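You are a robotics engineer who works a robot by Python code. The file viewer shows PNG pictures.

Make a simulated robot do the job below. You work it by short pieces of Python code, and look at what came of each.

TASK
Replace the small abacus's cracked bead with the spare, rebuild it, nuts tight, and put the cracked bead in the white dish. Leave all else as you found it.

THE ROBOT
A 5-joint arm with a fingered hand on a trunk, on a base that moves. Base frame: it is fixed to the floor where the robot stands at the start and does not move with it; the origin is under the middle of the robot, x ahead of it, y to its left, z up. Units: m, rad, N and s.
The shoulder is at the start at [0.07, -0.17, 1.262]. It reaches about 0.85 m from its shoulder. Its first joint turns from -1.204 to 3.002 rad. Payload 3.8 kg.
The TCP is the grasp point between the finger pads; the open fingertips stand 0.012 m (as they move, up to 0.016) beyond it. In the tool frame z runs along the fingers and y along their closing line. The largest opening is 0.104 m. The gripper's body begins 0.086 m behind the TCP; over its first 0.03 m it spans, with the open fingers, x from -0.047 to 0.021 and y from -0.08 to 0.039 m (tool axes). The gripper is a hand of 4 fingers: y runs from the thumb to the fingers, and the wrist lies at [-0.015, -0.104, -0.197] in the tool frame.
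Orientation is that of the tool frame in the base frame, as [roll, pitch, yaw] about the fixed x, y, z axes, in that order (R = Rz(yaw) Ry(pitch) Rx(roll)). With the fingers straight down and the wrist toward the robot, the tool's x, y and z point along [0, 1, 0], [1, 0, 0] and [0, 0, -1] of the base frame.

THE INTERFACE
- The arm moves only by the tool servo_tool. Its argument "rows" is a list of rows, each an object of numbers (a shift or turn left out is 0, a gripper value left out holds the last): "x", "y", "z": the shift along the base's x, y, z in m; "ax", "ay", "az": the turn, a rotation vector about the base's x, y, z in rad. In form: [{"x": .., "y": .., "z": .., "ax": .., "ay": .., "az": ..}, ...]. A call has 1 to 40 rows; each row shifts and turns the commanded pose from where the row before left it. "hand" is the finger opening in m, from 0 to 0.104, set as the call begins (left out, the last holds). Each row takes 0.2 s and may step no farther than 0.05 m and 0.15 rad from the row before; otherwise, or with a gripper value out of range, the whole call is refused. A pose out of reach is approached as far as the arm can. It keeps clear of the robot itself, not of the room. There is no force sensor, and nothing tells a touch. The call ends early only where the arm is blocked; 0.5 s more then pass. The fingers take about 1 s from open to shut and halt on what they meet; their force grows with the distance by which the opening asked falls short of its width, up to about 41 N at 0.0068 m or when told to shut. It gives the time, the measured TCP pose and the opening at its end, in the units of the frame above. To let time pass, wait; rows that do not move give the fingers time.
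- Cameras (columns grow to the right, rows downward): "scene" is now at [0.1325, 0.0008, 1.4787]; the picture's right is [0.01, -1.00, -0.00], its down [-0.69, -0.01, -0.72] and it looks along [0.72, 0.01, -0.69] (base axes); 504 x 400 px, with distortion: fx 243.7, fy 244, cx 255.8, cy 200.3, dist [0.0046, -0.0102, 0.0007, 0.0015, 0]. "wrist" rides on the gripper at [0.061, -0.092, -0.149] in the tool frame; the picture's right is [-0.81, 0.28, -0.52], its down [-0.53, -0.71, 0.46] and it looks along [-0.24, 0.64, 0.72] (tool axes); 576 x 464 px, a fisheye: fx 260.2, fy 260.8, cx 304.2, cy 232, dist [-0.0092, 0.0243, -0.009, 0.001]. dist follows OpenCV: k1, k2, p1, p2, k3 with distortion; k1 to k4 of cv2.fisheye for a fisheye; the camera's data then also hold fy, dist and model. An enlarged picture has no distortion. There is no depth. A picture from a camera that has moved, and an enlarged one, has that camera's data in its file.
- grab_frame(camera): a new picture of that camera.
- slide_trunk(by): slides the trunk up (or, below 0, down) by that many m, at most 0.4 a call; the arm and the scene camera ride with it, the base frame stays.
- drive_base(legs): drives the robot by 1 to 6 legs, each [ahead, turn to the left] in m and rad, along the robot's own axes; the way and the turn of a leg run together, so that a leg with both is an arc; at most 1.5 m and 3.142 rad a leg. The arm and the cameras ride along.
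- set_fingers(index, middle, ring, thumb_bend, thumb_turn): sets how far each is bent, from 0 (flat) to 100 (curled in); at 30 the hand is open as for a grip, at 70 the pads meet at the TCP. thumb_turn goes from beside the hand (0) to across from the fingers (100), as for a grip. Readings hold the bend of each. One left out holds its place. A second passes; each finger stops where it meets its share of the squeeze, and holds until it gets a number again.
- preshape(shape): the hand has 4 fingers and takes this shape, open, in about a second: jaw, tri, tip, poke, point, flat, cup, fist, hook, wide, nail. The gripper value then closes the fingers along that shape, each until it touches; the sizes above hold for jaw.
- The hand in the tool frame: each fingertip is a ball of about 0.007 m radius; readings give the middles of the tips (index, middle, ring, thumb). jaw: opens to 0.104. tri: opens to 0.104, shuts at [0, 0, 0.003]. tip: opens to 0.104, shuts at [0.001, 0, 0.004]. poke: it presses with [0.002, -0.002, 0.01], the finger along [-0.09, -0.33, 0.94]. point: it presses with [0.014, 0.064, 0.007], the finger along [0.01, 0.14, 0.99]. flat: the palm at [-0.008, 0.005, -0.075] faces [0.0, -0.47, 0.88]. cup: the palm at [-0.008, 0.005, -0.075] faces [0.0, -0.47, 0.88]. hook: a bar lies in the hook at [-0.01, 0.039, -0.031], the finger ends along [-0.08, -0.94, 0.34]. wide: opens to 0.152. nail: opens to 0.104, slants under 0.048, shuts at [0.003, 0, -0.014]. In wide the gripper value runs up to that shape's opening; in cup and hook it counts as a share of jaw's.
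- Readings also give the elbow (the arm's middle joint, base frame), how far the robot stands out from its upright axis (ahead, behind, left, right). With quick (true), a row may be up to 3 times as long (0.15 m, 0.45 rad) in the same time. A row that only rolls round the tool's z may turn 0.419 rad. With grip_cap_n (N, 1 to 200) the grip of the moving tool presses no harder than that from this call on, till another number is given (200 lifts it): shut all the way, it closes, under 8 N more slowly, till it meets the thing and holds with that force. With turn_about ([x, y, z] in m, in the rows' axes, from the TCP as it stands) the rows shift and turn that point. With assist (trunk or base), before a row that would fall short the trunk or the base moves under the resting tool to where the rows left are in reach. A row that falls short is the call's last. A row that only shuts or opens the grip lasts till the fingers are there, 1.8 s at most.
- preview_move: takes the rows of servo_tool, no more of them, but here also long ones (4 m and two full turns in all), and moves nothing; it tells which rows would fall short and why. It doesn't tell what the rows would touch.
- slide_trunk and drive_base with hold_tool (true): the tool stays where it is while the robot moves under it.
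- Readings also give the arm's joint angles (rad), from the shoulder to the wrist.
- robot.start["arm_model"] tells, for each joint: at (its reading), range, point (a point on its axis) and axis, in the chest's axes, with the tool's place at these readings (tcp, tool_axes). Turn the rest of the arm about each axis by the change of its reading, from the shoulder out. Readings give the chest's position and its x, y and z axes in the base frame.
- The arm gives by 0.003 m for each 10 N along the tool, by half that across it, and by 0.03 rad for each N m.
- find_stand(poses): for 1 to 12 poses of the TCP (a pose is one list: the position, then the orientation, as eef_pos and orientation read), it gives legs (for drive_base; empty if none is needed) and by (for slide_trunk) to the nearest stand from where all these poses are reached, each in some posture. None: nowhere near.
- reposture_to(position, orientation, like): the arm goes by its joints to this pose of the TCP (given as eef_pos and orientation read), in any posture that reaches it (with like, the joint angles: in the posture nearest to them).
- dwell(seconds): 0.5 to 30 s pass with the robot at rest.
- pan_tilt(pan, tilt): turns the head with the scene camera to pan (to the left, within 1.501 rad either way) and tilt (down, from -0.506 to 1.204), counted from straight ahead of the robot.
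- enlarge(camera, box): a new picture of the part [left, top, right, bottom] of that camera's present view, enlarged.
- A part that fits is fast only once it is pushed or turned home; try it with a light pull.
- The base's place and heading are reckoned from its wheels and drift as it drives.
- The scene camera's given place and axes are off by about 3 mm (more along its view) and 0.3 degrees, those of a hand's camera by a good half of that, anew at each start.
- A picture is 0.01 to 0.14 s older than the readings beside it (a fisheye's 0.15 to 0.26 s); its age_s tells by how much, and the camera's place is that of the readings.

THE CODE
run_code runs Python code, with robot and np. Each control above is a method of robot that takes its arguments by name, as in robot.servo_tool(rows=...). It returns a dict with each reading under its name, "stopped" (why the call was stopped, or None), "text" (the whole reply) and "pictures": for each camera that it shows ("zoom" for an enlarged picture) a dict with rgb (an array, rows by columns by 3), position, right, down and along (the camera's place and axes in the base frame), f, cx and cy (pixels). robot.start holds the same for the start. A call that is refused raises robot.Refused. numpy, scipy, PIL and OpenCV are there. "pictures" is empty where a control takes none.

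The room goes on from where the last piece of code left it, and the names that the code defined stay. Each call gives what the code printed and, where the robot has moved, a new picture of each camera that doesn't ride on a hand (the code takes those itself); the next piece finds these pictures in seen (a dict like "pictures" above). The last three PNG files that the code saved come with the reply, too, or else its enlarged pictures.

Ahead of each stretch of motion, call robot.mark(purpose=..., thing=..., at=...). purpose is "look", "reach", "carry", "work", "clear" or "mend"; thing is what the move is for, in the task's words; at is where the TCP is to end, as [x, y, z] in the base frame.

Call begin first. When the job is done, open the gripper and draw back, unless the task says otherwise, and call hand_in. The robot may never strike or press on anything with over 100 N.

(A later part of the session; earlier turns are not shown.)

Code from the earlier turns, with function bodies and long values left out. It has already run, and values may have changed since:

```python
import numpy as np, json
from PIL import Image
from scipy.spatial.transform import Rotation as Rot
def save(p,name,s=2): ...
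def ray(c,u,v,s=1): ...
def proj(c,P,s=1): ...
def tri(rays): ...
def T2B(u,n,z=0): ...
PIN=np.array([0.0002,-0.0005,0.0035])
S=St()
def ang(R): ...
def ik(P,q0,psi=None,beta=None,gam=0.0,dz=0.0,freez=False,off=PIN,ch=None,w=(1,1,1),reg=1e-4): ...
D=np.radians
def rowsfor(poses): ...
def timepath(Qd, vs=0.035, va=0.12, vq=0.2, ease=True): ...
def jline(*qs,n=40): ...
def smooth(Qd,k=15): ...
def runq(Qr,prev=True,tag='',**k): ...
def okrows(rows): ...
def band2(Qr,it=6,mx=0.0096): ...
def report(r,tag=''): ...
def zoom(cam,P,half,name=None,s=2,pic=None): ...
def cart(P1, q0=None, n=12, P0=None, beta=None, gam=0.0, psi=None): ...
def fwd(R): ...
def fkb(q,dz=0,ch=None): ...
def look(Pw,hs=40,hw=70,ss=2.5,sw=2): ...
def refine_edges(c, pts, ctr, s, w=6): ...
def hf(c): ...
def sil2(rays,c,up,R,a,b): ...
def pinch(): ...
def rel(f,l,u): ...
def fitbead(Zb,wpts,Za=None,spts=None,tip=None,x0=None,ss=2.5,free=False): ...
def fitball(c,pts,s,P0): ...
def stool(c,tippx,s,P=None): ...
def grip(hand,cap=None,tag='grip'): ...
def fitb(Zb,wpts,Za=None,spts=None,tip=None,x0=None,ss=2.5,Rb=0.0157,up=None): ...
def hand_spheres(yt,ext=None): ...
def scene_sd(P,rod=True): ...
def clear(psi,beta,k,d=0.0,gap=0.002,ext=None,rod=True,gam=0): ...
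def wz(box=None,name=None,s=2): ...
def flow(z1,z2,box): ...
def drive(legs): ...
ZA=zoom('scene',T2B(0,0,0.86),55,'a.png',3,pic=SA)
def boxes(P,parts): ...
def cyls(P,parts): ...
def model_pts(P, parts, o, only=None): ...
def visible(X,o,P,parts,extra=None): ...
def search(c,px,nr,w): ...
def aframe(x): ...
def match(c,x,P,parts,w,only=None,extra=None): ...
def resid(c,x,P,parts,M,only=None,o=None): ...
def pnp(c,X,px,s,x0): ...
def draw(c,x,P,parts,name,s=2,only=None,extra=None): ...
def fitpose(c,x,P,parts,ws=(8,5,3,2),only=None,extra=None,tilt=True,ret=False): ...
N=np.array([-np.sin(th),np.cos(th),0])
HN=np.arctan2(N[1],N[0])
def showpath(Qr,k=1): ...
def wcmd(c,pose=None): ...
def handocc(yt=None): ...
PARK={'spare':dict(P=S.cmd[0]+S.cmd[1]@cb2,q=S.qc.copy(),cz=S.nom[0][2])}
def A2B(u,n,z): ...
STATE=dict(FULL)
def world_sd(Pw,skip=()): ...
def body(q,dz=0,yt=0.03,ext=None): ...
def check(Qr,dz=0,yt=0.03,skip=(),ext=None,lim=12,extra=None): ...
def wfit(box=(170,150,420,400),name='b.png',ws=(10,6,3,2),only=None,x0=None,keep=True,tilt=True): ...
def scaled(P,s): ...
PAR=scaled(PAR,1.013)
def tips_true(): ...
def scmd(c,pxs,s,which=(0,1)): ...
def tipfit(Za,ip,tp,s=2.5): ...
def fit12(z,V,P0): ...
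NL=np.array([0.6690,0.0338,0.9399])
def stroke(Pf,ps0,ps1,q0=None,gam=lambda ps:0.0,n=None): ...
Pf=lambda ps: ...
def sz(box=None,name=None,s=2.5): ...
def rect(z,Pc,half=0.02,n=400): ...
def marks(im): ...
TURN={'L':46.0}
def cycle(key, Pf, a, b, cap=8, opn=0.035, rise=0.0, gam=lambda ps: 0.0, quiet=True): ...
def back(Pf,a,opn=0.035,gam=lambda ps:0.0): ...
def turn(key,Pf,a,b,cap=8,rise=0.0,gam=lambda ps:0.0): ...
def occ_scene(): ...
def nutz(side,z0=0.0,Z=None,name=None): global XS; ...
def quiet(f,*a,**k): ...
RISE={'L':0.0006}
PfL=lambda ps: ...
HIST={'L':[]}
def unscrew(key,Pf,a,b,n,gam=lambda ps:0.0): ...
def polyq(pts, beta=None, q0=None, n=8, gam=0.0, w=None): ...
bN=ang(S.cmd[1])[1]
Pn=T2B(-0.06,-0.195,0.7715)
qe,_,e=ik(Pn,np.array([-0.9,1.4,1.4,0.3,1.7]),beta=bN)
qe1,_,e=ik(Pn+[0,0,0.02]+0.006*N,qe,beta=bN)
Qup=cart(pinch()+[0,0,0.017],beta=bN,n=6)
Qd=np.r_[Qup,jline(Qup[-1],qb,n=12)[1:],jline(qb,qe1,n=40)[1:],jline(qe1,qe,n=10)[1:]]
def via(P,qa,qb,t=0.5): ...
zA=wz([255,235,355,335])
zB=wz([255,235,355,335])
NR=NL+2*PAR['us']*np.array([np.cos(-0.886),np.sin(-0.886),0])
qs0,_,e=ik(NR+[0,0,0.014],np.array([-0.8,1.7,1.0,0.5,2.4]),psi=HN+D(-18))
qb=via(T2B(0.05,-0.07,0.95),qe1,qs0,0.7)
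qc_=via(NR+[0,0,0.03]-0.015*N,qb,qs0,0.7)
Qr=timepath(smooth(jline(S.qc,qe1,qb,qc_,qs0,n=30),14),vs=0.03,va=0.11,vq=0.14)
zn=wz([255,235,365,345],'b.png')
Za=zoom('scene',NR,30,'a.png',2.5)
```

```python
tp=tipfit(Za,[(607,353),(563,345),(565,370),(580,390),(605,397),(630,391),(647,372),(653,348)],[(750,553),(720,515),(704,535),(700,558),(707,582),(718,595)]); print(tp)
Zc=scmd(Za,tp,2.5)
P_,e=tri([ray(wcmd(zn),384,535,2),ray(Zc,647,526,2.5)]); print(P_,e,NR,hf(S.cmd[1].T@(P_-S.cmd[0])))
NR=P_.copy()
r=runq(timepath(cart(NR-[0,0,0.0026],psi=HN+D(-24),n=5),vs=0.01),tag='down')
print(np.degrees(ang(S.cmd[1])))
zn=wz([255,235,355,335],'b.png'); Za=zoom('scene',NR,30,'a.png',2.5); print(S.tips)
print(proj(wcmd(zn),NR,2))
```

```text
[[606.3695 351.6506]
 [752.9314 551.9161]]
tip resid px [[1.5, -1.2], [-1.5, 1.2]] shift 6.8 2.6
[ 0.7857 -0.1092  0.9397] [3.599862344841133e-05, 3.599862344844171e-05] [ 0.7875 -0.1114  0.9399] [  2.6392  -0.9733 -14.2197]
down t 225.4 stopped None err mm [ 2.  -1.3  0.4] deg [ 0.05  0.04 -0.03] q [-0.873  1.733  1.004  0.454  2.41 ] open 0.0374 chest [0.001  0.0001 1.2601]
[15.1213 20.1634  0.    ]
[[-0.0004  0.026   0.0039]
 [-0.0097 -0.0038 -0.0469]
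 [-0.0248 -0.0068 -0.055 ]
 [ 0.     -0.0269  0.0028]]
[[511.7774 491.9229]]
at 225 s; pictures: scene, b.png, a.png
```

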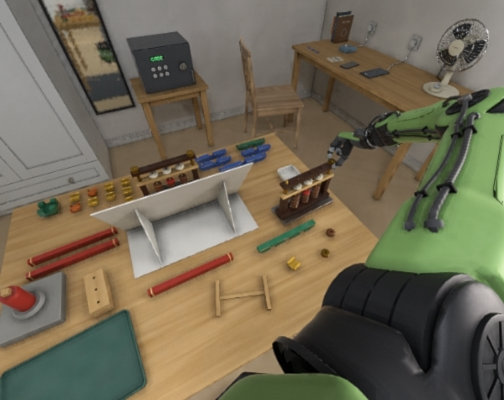

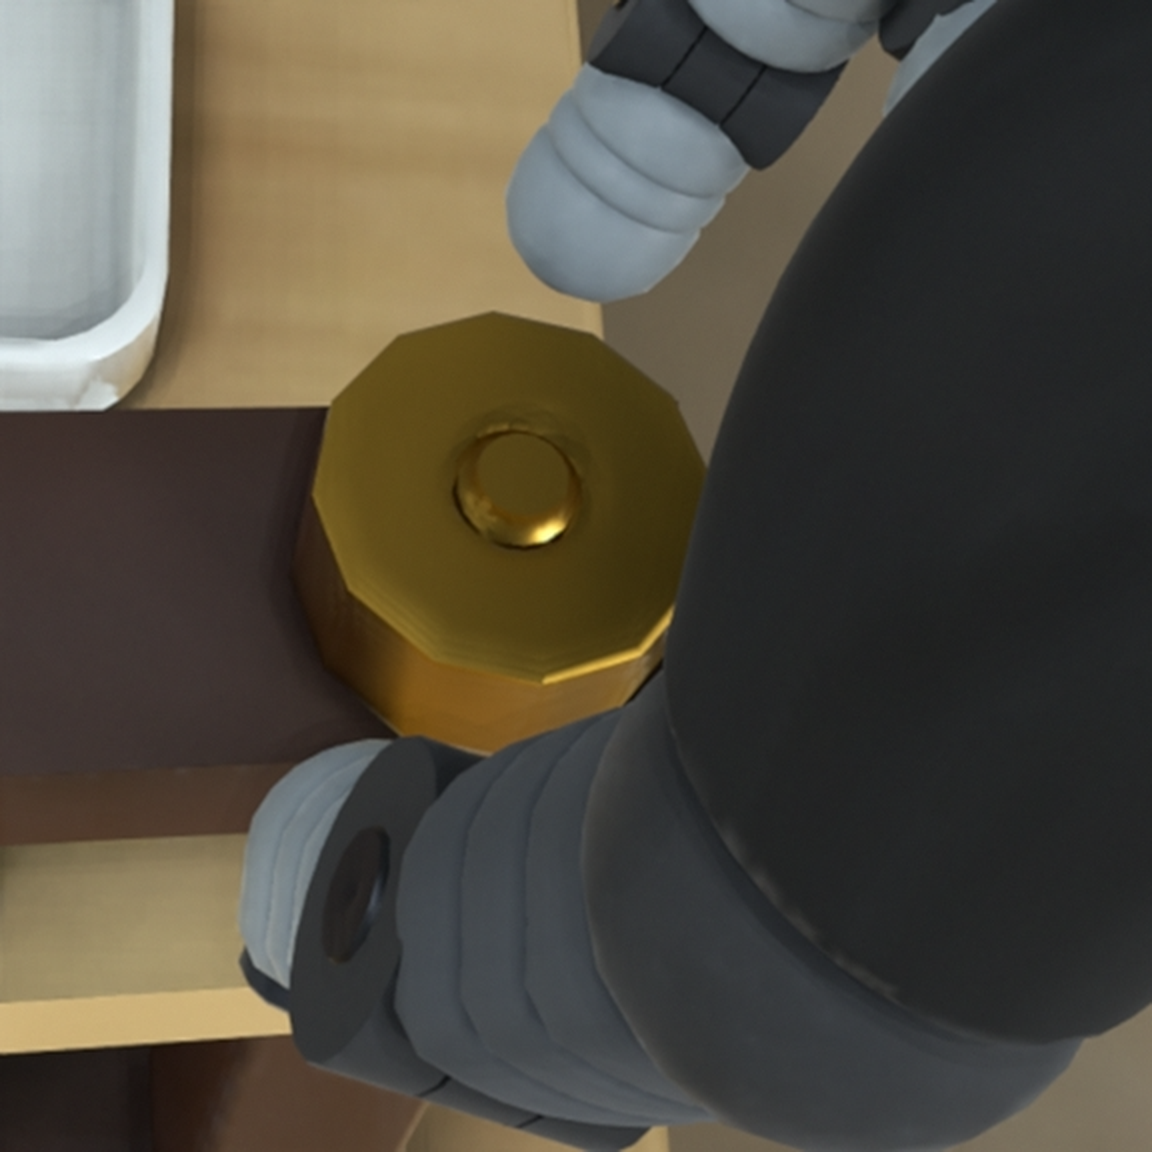

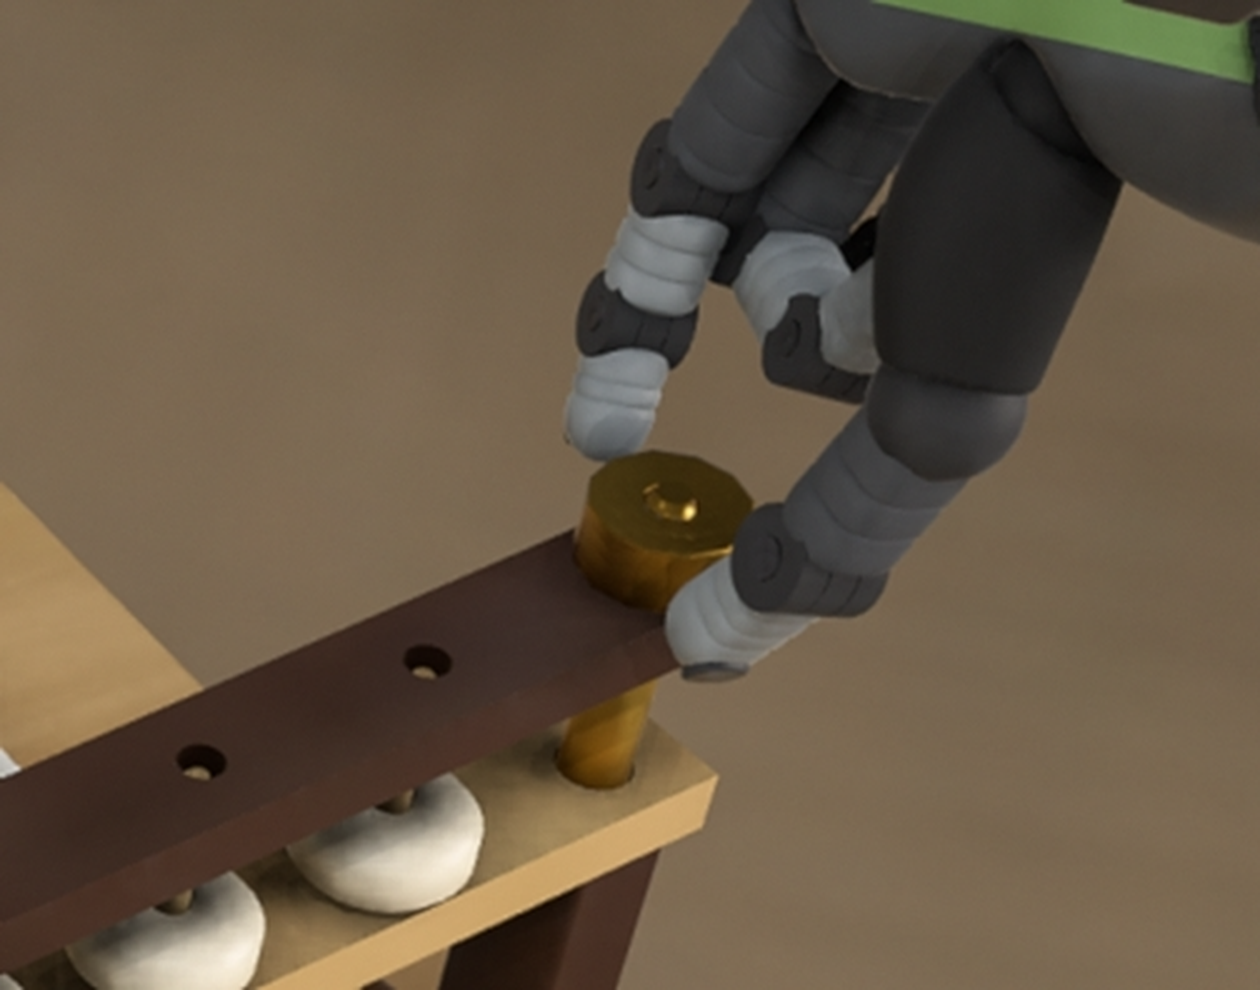

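```python
robot.mark(purpose='work',thing='right nut',at=[float(x) for x in NR])
TURN['R']=0.0; RISE['R']=0.0; HIST['R']=[]
PfR=lambda ps:NR+[0,0,RISE['R']-0.0028]
print('zero',nutz('R',0,ZA))
turn('R',PfR,-24,52,cap=12,rise=0.0002); RISE['R']+=0.00025
print(np.degrees(ang(S.cmd[1])))
zB=wz([255,235,355,335],'b.png',1.5)
unscrew('R',PfR,-31,53,2)
print(nutz('R',RISE['R'],name='a.png'))
```

```text
zero (np.float64(-0.000396320083752135), array([0.  , 0.  , 0.12]))
turn t 229.7 stopped None err mm [ 1.9 -0.3  1.4] deg [0.22 0.28 0.19] q [-0.761  1.677  1.037  0.648  0.82 ] open 0.018 chest [ 0.0003 -0.0002  1.2598]
[ 91.1213 -29.6124   0.    ]
76.0 0.37 [ 0.   -0.33  0.  ] [ 0.7256 -0.0424  0.9266 -0.8914] 234.2
160.0 0.64 [ 0.16 -0.16  0.  ] [ 0.7255 -0.0423  0.9266 -0.8914] 242.9
(np.float64(0.0008956350448661232), array([-0.16,  0.  ,  0.  ]))
at 247 s; pictures: scene, b.png, a.png
```

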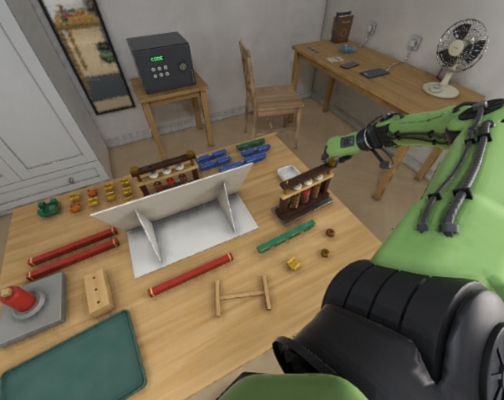

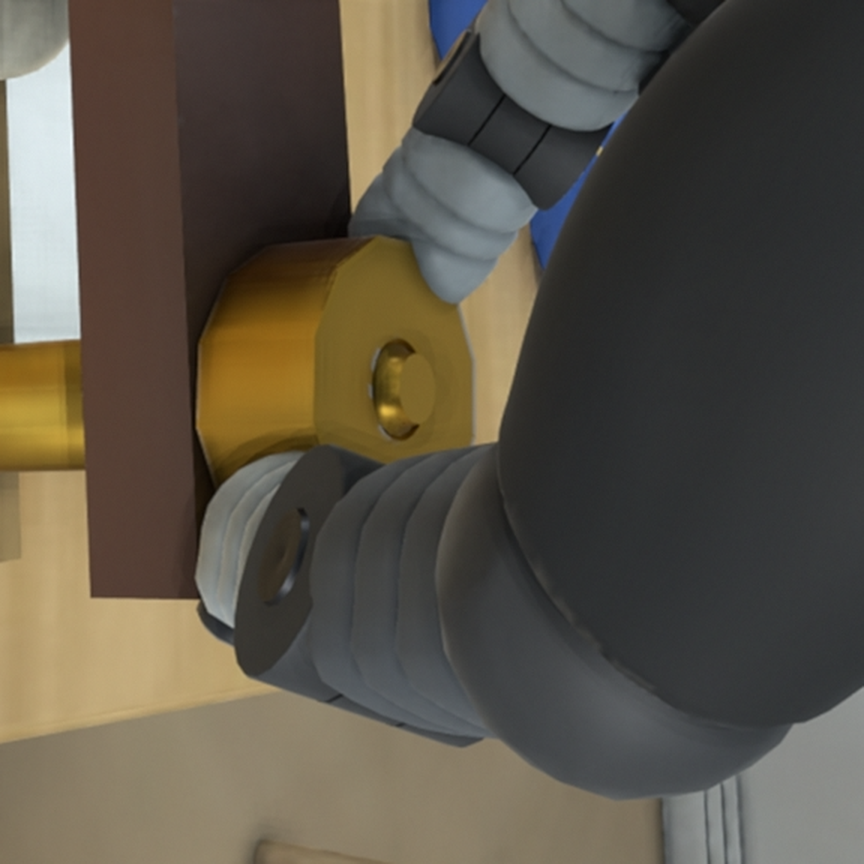

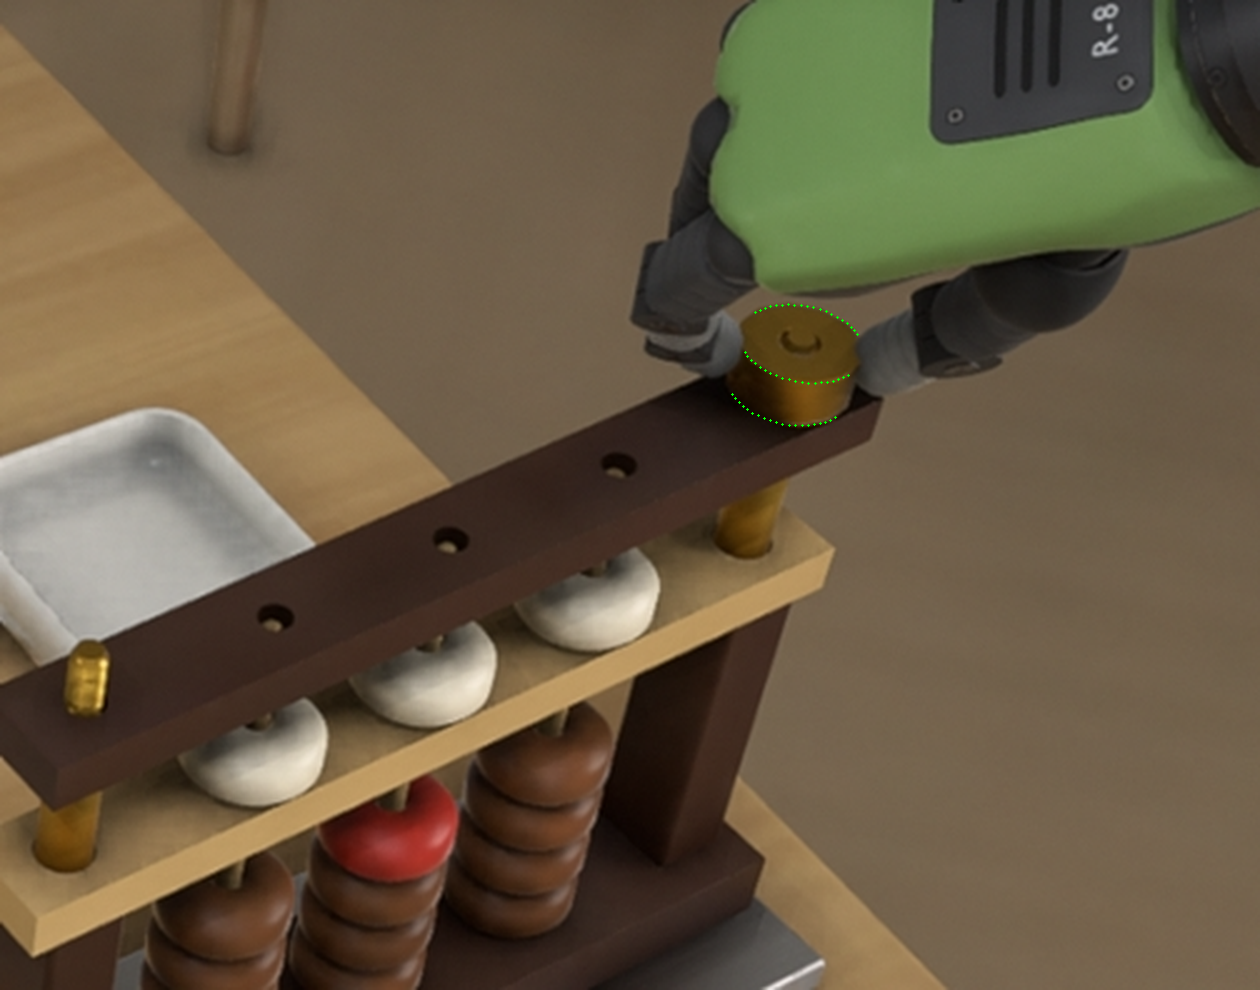

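```python
unscrew('R',PfR,-31,53,7)
```

```text
244.0 0.84 [0. 0. 0.] [ 0.7254 -0.0424  0.926  -0.8913] 251.8
328.0 0.95 [ 0.    0.   -0.08] [ 0.7256 -0.0424  0.9266 -0.8913] 260.2
412.0 1.36 [0.16 0.   0.  ] [ 0.7256 -0.0423  0.9266 -0.8912] 269.1
496.0 1.43 [ 0.16  0.   -0.25] [ 0.7257 -0.0424  0.9265 -0.891 ] 278.2
580.0 1.92 [0.   0.16 0.  ] [ 0.7256 -0.0424  0.9265 -0.891 ] 286.9
664.0 2.29 [0.   0.08 0.08] [ 0.7255 -0.0424  0.9266 -0.8912] 295.3
748.0 2.48 [0.08 0.   0.17] [ 0.7256 -0.0424  0.9266 -0.891 ] 304.1
at 308 s; pictures: scene, 655_zoom.png, 661_zoom.png, 667_zoom.png
```

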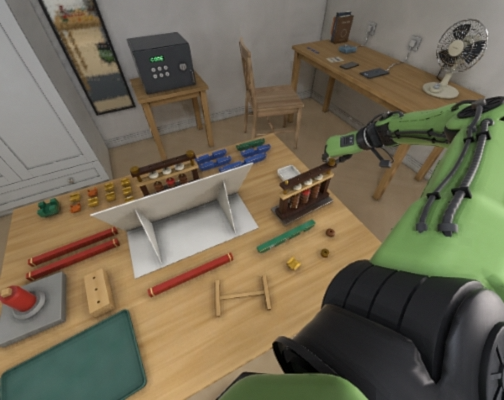

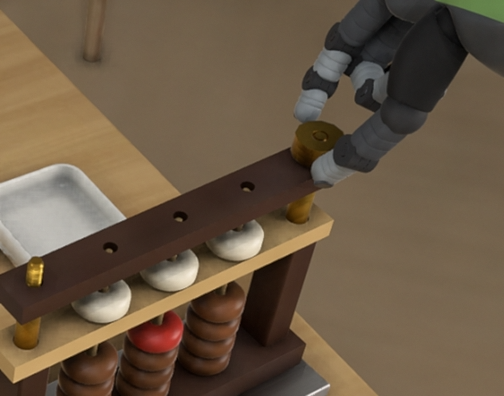

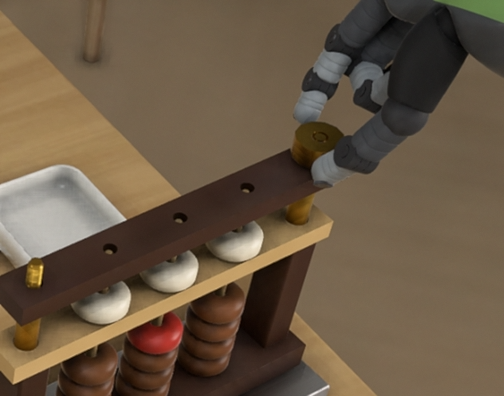

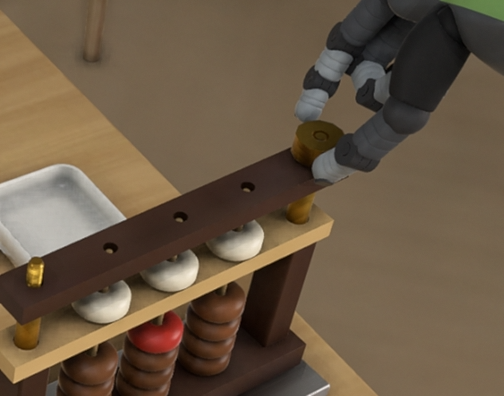

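```python
while HIST['R'][-1][1]<0.0044 and len(HIST['R'])<19:
    n0=TURN['R']; unscrew('R',PfR,-31,53,1)
    if TURN['R']==n0: break
print(TURN,nutz('R',RISE['R'],name='a.png'))
zB=wz([255,235,355,335],'b.png',1.5)
```

```text
832.0 2.76 [0. 0. 0.] [ 0.7255 -0.0424  0.9265 -0.8912] 312.7
916.0 3.09 [ 0.   -0.16  0.  ] [ 0.7255 -0.0423  0.9265 -0.8912] 321.4
1000.0 3.24 [0.   0.08 0.  ] [ 0.7256 -0.0423  0.9266 -0.8909] 329.8
1084.0 3.56 [ 0.   -0.16  0.  ] [ 0.7254 -0.0424  0.9266 -0.891 ] 338.4
Traceback (most recent call last):
  File "code77", line 8, in unscrew
    quiet(turn,key,Pf,a,b,rise=0.0003,gam=gam); RISE[key]+=0.00028
    ~~~~~^^^^^^^^^^^^^^^^^^^^^^^^^^^^^^^^^^^^^
  File "code76", line 5, in quiet
    with contextlib.redirect_stdout(b): out=f(*a,**k)
                                            ~^^^^^^^^
  File "code75", line 5, in turn
    runq([S.qc]+timepath(stroke(lambda ps:Pf(ps)+[0,0,rise*(ps-a)/(b-a)],a,b,gam=gam),va=0.135,vq=0.22),tag='turn',hand=0.0,grip_cap_n=cap); TURN[key]+=b-a
    ~~~~^^^^^^^^^^^^^^^^^^^^^^^^^^^^^^^^^^^^^^^^^^^^^^^^^^^^^^^^^^^^^^^^^^^^^^^^^^^^^^^^^^^^^^^^^^^^^^^^^^^^^^^^^^^^^^^^^^^^^^^^^^^^^^^^^^^
  File "code34", line 33, in runq
    if not t.startswith('every row'): print('PREVIEW',t[:500]); raise RuntimeError('preview')
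                                                                ^^^^^^^^^^^^^^^^^^^^^^^^^^^^^
RuntimeError: preview
at 338 s; pictures: scene, 680_zoom.png, 686_zoom.png, 692_zoom.png
```

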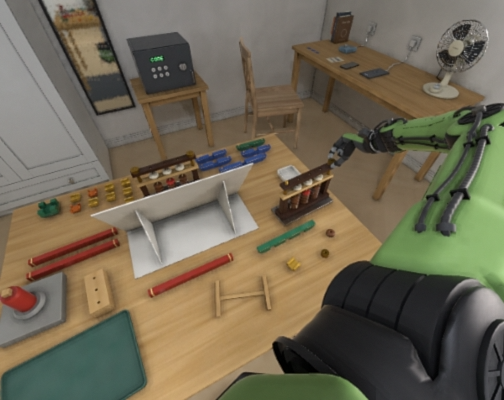

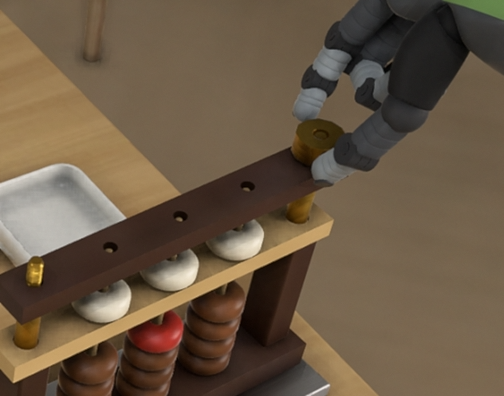

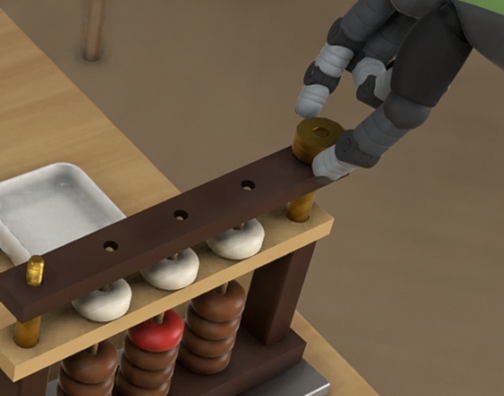

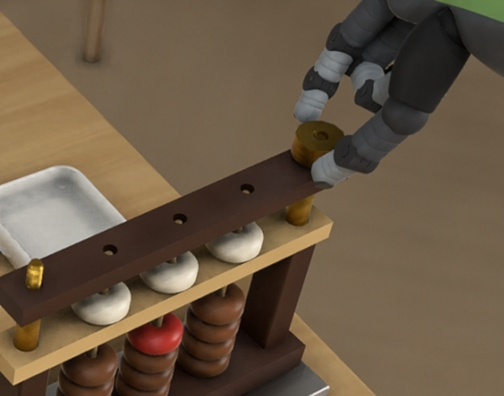

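```python
Qr=timepath(stroke(PfR,-31,53),va=0.135,vq=0.22)
print(okrows(rowsfor([fkb(q) for q in Qr]))[1][:300])
print(S.cp,S.nom[0],np.degrees(Rot.from_matrix(S.cR@S.nom[1].T).as_rotvec()))
for k in (1,4,8,11,13):
    b=band2(Qr[:k]); print(k,None if b is None else ((b[0]*1000).round(1),(S.nom[1]@b[1][:3]).round(2)))
```

```text
every row is in reach
fingertips at the last pose, as now bent (base frame): [[0.786, -0.083, 0.942], [0.769, -0.113, 0.99], [0.78, -0.115, 1.005], [0.788, -0.134, 0.942]]
[0.0004 0.0003 1.2633] [-0.001  -0.0003  1.2607] [0.0113 0.0123 0.0653]
1 (array([ 5.5, -1.1]), array([ 0.85,  0.04, -0.53]))
4 (array([ 4.9, -1.7]), array([ 0.85,  0.02, -0.53]))
8 (array([ 5.9, -1. ]), array([ 0.85,  0.04, -0.52]))
11 (array([ 5.8, -0.8]), array([ 0.85,  0.07, -0.52]))
13 (array([ 6.5, -0.5]), array([ 0.86,  0.09, -0.51]))
at 338 s; pictures: scene
```

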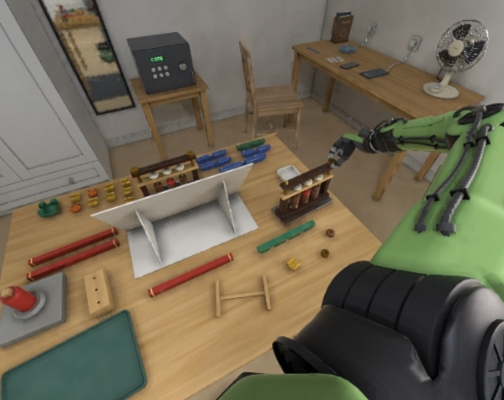

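```python
def probe_offset(tg=None):
    tg=tg or [[-0.8,1.9,1.3,0.7,2.1],[-0.8,1.8,1.0,0.5,1.0],[-0.96,1.8,1.4,0.06,1.95],[-0.9,2.1,1.9,0.3,1.4],[-0.9,1.4,0.7,1.2,1.5],[-1.0,1.5,2.1,-0.5,2.4],[-0.8,1.9,1.1,1.2,1.0]]
    A=[];y=[]
    for q in tg:
        Qr_=timepath(jline(S.qc,np.array(q)),vs=0.04,va=0.13,vq=0.2); b=band2(Qr_,it=5)
        if b is None or np.abs(b[0]).max()>0.009: print('skip',q); continue
        A.append(S.nom[1]@b[1][:3]); y.append(-b[0].mean())
    A=np.array(A); y=np.array(y); d=np.linalg.lstsq(np.r_[A,0.08*np.eye(3)],np.r_[y,0,0,0],rcond=None)[0]
    print('offset mm',(d*1000).round(2),'resid',((A@d-y)*1000).round(2)); return d
def recentre():
    # take out the offset along the band's normal at the present pose
    b=band2([S.qc]); 
    if b is None: print('outside band'); return
    m=b[0].mean(); S.cmd=(S.cmd[0]-m*(S.nom[1]@b[1][:3]),S.cmd[1]); print('band',(b[0]*1000).round(1)); return m
recentre()
d=probe_offset()
```

```text
band [ 5.3 -1.3]
offset mm [-0.89 -0.72  0.02] resid [ 0.67  0.34 -0.43 -0.93  0.31  0.36  0.06]
at 338 s; pictures: scene
```

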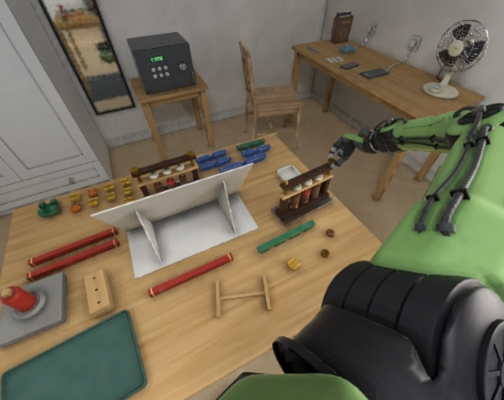

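```python
quiet(turn,'R',PfR,-31,53,rise=0.0003); RISE['R']+=0.00028
while HIST['R'][-1][1]<0.0045 and len(HIST['R'])<19:
    n0=TURN['R']; unscrew('R',PfR,-31,53,1)
    if TURN['R']==n0: break
print(TURN,nutz('R',RISE['R'],name='a.png'))
zB=wz([255,235,355,335],'b.png',1.5); report(S.r); print(band2([S.qc]))
```

```text
1168.0 3.76 [0. 0. 0.] [ 0.7256 -0.0423  0.9265 -0.8909] 346.0
1252.0 4.2 [0. 0. 0.] [ 0.7257 -0.0424  0.9264 -0.891 ] 354.8
1336.0 4.28 [ 0.   -0.16  0.  ] [ 0.7259 -0.0425  0.9264 -0.891 ] 363.5
1420.0 4.43 [0. 0. 0.] [ 0.7254 -0.0423  0.9267 -0.8905] 372.9
1504.0 4.88 [ 0.   -0.16  0.  ] [ 0.7258 -0.0424  0.9265 -0.8906] 381.3
{'L': 1596.0, 'R': 1588.0} (np.float64(0.004918750313011357), array([0.  , 0.08, 0.  ]))
 t 385.9 stopped None err mm [ 0.5 -0.6 -0.3] deg [ 0.18 -0.02  0.13] q [-0.766  1.684  1.028  0.672  0.819] open 0.0215 chest [-0.0006 -0.0008  1.2608]
(array([ 0.0038, -0.0028]), array([ 0.6286, -0.5967, -0.4987,  0.1173,  0.0192,  0.0856]))
at 386 s; pictures: scene, a.png, b.png
```

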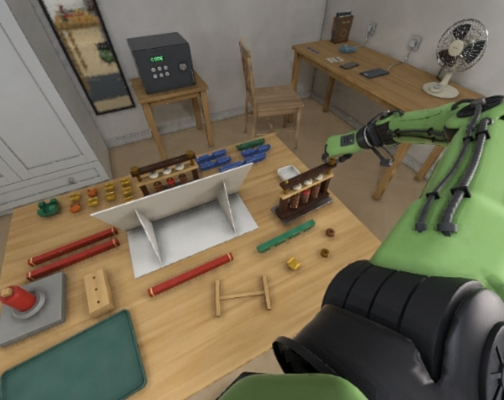

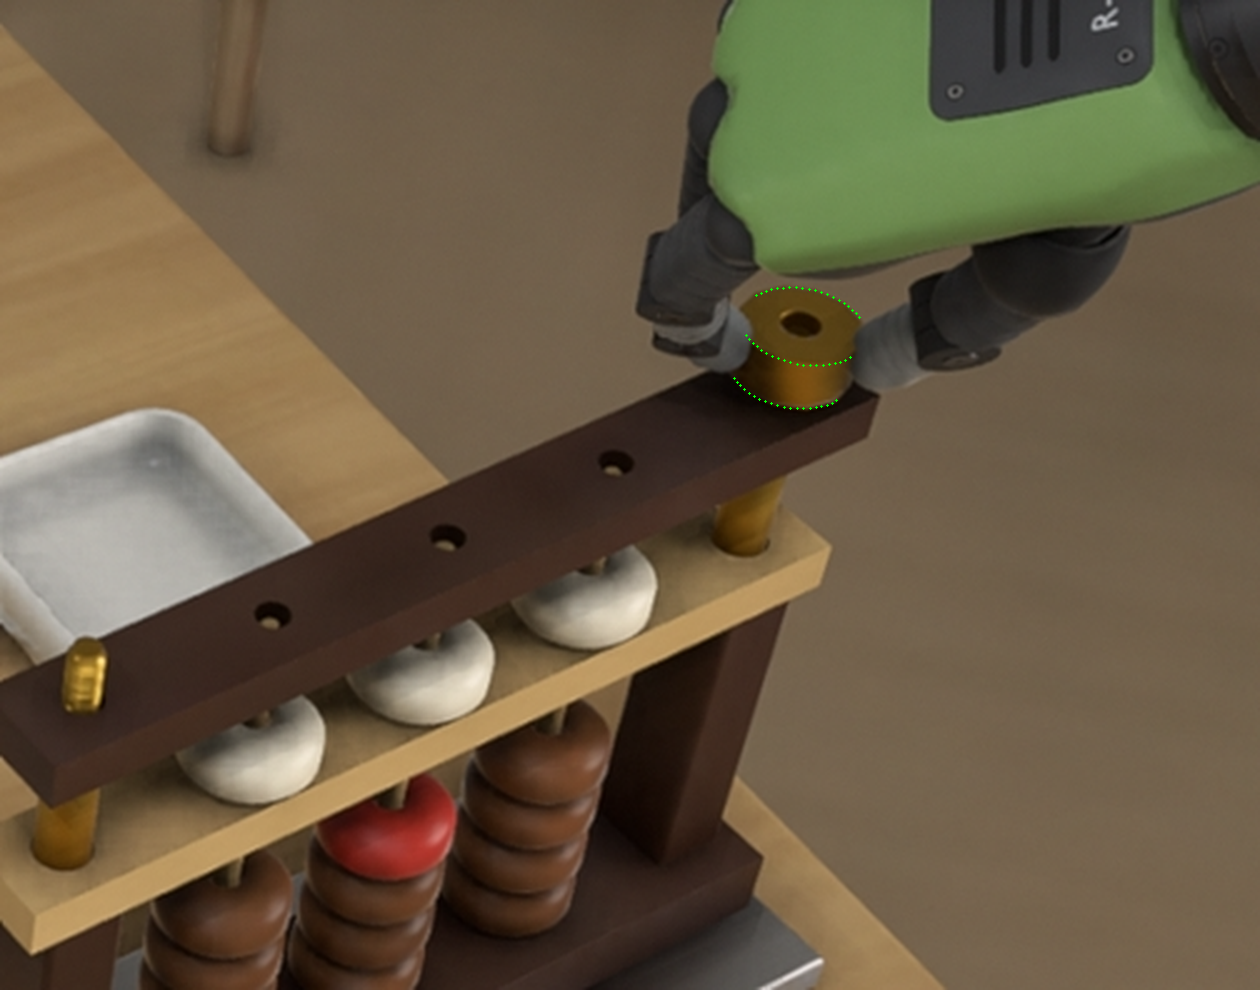

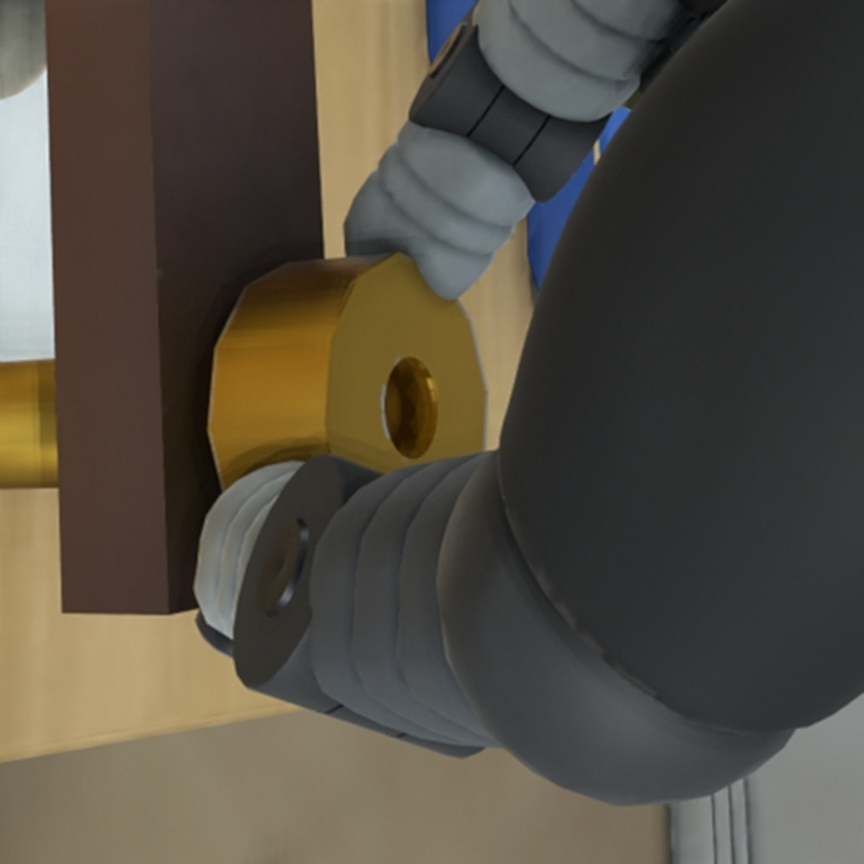

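```python
import inspect, time
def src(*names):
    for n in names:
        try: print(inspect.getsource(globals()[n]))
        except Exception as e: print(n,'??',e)
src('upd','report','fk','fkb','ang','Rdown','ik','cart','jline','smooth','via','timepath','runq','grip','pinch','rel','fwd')
```

```text
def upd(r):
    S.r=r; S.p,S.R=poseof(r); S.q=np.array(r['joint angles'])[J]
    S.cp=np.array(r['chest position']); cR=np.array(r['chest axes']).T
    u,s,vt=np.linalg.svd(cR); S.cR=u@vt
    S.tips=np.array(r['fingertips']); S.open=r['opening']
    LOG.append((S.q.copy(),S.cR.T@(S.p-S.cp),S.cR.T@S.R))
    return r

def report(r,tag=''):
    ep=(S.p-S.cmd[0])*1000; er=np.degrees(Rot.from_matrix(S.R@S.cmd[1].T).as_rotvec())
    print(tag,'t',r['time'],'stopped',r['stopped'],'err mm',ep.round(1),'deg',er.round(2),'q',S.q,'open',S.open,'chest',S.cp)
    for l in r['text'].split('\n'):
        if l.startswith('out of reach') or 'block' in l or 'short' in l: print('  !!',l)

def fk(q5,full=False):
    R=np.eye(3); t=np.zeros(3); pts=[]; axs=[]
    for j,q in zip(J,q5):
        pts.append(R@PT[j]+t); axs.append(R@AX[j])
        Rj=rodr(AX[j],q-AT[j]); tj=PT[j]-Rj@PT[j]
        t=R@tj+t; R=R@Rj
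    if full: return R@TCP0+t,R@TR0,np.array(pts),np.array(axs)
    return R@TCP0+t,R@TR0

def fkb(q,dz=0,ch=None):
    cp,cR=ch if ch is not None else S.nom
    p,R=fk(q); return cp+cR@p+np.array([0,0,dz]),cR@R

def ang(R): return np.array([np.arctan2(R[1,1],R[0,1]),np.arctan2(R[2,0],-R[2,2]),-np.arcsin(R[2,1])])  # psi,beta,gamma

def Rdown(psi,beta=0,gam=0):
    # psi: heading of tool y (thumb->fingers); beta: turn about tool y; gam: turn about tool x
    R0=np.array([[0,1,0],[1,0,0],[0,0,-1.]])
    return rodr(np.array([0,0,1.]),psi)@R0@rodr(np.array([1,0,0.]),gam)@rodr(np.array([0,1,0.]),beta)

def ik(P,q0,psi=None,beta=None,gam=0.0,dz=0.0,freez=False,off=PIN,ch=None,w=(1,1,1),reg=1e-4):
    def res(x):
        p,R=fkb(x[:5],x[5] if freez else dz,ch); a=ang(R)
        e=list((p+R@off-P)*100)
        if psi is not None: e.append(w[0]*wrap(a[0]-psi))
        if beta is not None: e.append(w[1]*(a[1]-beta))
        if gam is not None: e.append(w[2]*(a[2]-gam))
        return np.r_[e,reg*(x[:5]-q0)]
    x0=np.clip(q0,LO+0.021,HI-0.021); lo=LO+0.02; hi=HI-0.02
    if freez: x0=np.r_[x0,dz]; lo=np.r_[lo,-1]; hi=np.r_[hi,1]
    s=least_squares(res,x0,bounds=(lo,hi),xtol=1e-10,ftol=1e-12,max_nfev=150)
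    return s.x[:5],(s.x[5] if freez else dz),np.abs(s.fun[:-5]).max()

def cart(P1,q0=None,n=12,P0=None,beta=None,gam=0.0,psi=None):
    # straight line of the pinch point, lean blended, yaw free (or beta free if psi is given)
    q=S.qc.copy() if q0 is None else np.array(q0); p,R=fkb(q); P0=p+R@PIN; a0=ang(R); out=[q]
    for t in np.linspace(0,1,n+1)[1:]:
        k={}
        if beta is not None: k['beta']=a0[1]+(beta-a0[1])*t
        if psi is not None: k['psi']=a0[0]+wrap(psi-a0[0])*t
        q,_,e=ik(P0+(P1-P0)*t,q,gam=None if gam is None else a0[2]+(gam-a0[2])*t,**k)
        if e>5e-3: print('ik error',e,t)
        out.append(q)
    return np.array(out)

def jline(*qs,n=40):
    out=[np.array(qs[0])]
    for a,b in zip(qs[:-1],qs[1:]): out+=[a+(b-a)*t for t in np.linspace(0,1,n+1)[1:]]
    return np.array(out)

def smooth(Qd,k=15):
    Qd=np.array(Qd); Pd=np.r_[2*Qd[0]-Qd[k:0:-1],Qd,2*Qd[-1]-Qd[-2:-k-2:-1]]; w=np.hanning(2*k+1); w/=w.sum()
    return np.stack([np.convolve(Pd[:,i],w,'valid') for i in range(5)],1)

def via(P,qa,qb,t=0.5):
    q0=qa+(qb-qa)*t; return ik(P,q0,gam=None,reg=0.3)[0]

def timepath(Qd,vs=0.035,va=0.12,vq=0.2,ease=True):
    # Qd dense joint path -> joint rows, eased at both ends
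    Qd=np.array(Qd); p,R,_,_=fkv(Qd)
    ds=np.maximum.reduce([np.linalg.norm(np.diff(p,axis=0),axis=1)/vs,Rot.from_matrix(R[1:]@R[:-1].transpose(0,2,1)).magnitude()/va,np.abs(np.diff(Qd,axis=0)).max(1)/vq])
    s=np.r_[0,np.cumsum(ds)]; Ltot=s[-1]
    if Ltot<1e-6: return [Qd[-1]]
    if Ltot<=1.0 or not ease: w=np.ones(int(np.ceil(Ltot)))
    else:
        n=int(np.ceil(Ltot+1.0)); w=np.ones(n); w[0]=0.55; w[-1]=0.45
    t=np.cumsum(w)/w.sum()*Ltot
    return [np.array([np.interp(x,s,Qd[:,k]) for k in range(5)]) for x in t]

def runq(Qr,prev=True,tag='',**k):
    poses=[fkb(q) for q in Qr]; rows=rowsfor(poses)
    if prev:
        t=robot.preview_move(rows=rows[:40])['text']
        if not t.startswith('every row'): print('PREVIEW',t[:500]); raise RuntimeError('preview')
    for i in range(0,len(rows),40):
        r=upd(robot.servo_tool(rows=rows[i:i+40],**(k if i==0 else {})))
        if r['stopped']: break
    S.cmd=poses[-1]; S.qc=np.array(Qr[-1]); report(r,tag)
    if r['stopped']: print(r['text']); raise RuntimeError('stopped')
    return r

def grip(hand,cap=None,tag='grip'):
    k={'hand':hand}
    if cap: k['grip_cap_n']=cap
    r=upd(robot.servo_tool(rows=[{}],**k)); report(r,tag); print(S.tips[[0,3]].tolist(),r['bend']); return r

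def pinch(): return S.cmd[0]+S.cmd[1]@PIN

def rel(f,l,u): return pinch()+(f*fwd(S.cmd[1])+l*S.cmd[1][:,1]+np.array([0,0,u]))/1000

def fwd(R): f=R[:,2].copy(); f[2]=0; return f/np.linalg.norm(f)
at 386 s; pictures: none, as the robot has not moved
```

```python
for k in ['PIN','PARK','OBST','STATE','PAR','PfR','PfL','RISE','TURN','XA','XS','NL','NR','ZT','hM','stM','HN','LO','HI','WB','SB','CAMP','ZB0']:
    print(k,globals().get(k))
print(S.qc,S.cmd,S.nom,S.open,pinch(),np.degrees(ang(S.cmd[1])))
print(HIST)
s=robot.grab_frame(camera='scene')['pictures']['scene']; save(s,'s.png',2)
Za,Zb=look(pinch(),hs=40,hw=60)
```

```text
PIN [ 0.0002 -0.0005  0.0035]
PARK {'spare': {'P': array([ 0.6159, -0.1358,  0.767 ]), 'q': array([-0.6189,  1.0308,  0.9731,  0.6999,  2.0475]), 'cz': np.float64(1.2607)}, 'nutL': {'P': array([ 0.5341, -0.1137,  0.7665]), 'q': array([-1.0279,  1.4206,  1.4749,  0.4281,  1.2769]), 'q1': array([-1.0694,  1.536 ,  1.4275,  0.5887,  1.1951]), 'cz': np.float64(1.2607)}}
OBST [('box', (-0.135, -0.088, 0.774), (0.118, 0.014, 0.015)), ('box', (-0.178, -0.177, 0.771), (0.022, 0.022, 0.013)), ('box', (-0.4, 0.2, 0.86), (0.225, 0.02, 0.13)), ('box', (-0.275, 0.12, 0.82), (0.012, 0.09, 0.09)), ('box', (-0.36, -0.175, 0.767), (0.09, 0.08, 0.008)), ('box', (-0.455, -0.045, 0.771), (0.135, 0.02, 0.012)), ('box', (0.055, 0.165, 0.769), (0.043, 0.043, 0.009))]
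STATE {'top': 1, 'mid': 1, 'nutR': 1, 'w0': 1, 'w1': 1, 'w2': 1}
PAR {'L': 0.10972211253102139, 'W': 0.012785696596339807, 'us': 0.0937025, 'ur': 0.0458916706921925, 'tt': 0.012059815942510483, 'zm1': -0.04384548461146285, 'tm': 0.012563359519707924, 'zb': -0.13773146116826, 'Lb': 0.1096844070941572, 'Wb': 0.02146390523964036, 'zp': -0.15564878421683234, 'Lp': 0.11353870429703407, 'Wp': 0.043399414982847384, 'pu': 0.009165851529175687, 'pn': 0.011457566777902727, 'rs': 0.005809234781307197, 'rr': 0.0028521020182920216, 'rh': 0.0034064701106695564, 'rn': 0.013068283048957687, 'hn': 0.01186897369096738}
PfR <function <lambda> at 0x7f60ba2af4c0>
PfL <function <lambda> at 0x7f60ba1c60c0>
RISE {'L': 0.0049, 'R': 0.005289999999999998}
TURN {'L': 1596.0, 'R': 1588.0}
XA [ 0.7289 -0.0393  0.9279 -0.886 ]
XS [ 0.7254 -0.042   0.9272 -0.8905  0.      0.    ]
NL [0.669  0.0338 0.9399]
NR [ 0.7857 -0.1092  0.9397]
ZT 0.761
hM 0.17861450898432785
stM (np.float64(-0.4855722275326433), np.float64(-0.5385599890903398))
HN 0.6827963267948967
LO [-1.1519 -0.4014  0.0349 -2.0071 -3.002 ]
HI [2.9671 2.5656 2.5133 2.0071 3.002 ]
WB [235, 225, 355, 345]
SB [280, 160, 350, 215]
CAMP [ 0.0609 -0.0934 -0.1504]
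ZB0 0.793
[-0.7667  1.6872  1.0296  0.6673  0.8216] (array([ 0.7841, -0.1088,  0.9453]), array([[-0.8743, -0.037 ,  0.4839],
       [-0.0324,  0.9993,  0.0179],
       [-0.4843, -0.    , -0.8749]])) (array([-0.001 , -0.0003,  1.2607]), array([[ 0.6514, -0.7588,  0.    ],
       [ 0.7588,  0.6514,  0.    ],
       [ 0.    ,  0.    ,  1.    ]])) 0.0215 [ 0.7857 -0.1092  0.9422] [ 92.1213 -28.9635   0.    ]
{'L': [(378.0, np.float64(0.0011224243953785603)), (465.0, np.float64(0.001400900181852717)), (552.0, np.float64(0.0015964176636500812)), (639.0, np.float64(0.002004959876235241)), (726.0, np.float64(0.0023718953531377566)), (813.0, np.float64(0.0026082960495498915)), (900.0, np.float64(0.002929757183322894)), (987.0, np.float64(0.0031706294761125776)), (1074.0, np.float64(0.0034896812596873616)), (1161.0, np.float64(0.0037709184289603914)), (1248.0, np.float64(0.003966151888258009)), (1335.0, np.float64(0.004373400361646266)), (1422.0, np.float64(0.004566333865104876)), (1509.0, np.float64(0.004761828506992487))], 'R': [(76.0, np.float64(0.0003657563978891325)), (160.0, np.float64(0.0006437897563862439)), (244.0, np.float64(0.0008413576747516291)), (328.0, np.float64(0.0009548136230385028)), (412.0, np.float64(0.0013590422394619806)), (496.0, np.float64(0.0014285177762323495)), (580.0, np.float64(0.0019212633792586307)), (664.0, np.float64(0.002285424566822519)), (748.0, np.float64(0.002479242893329014)), (832.0, np.float64(0.002762784796975245)), (916.0, np.float64(0.003086065689590308)), (1000.0, np.float64(0.0032394464343337903)), (1084.0, np.float64(0.00355929409139977)), (1168.0, np.float64(0.0037567273058347985)), (1252.0, np.float64(0.00420370798818529)), (1336.0, np.float64(0.004275993041736061)), (1420.0, np.float64(0.004431888502086046)), (1504.0, np.float64(0.004876855716440178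))]}
at 386 s; pictures: s.png, a.png, b.png
```

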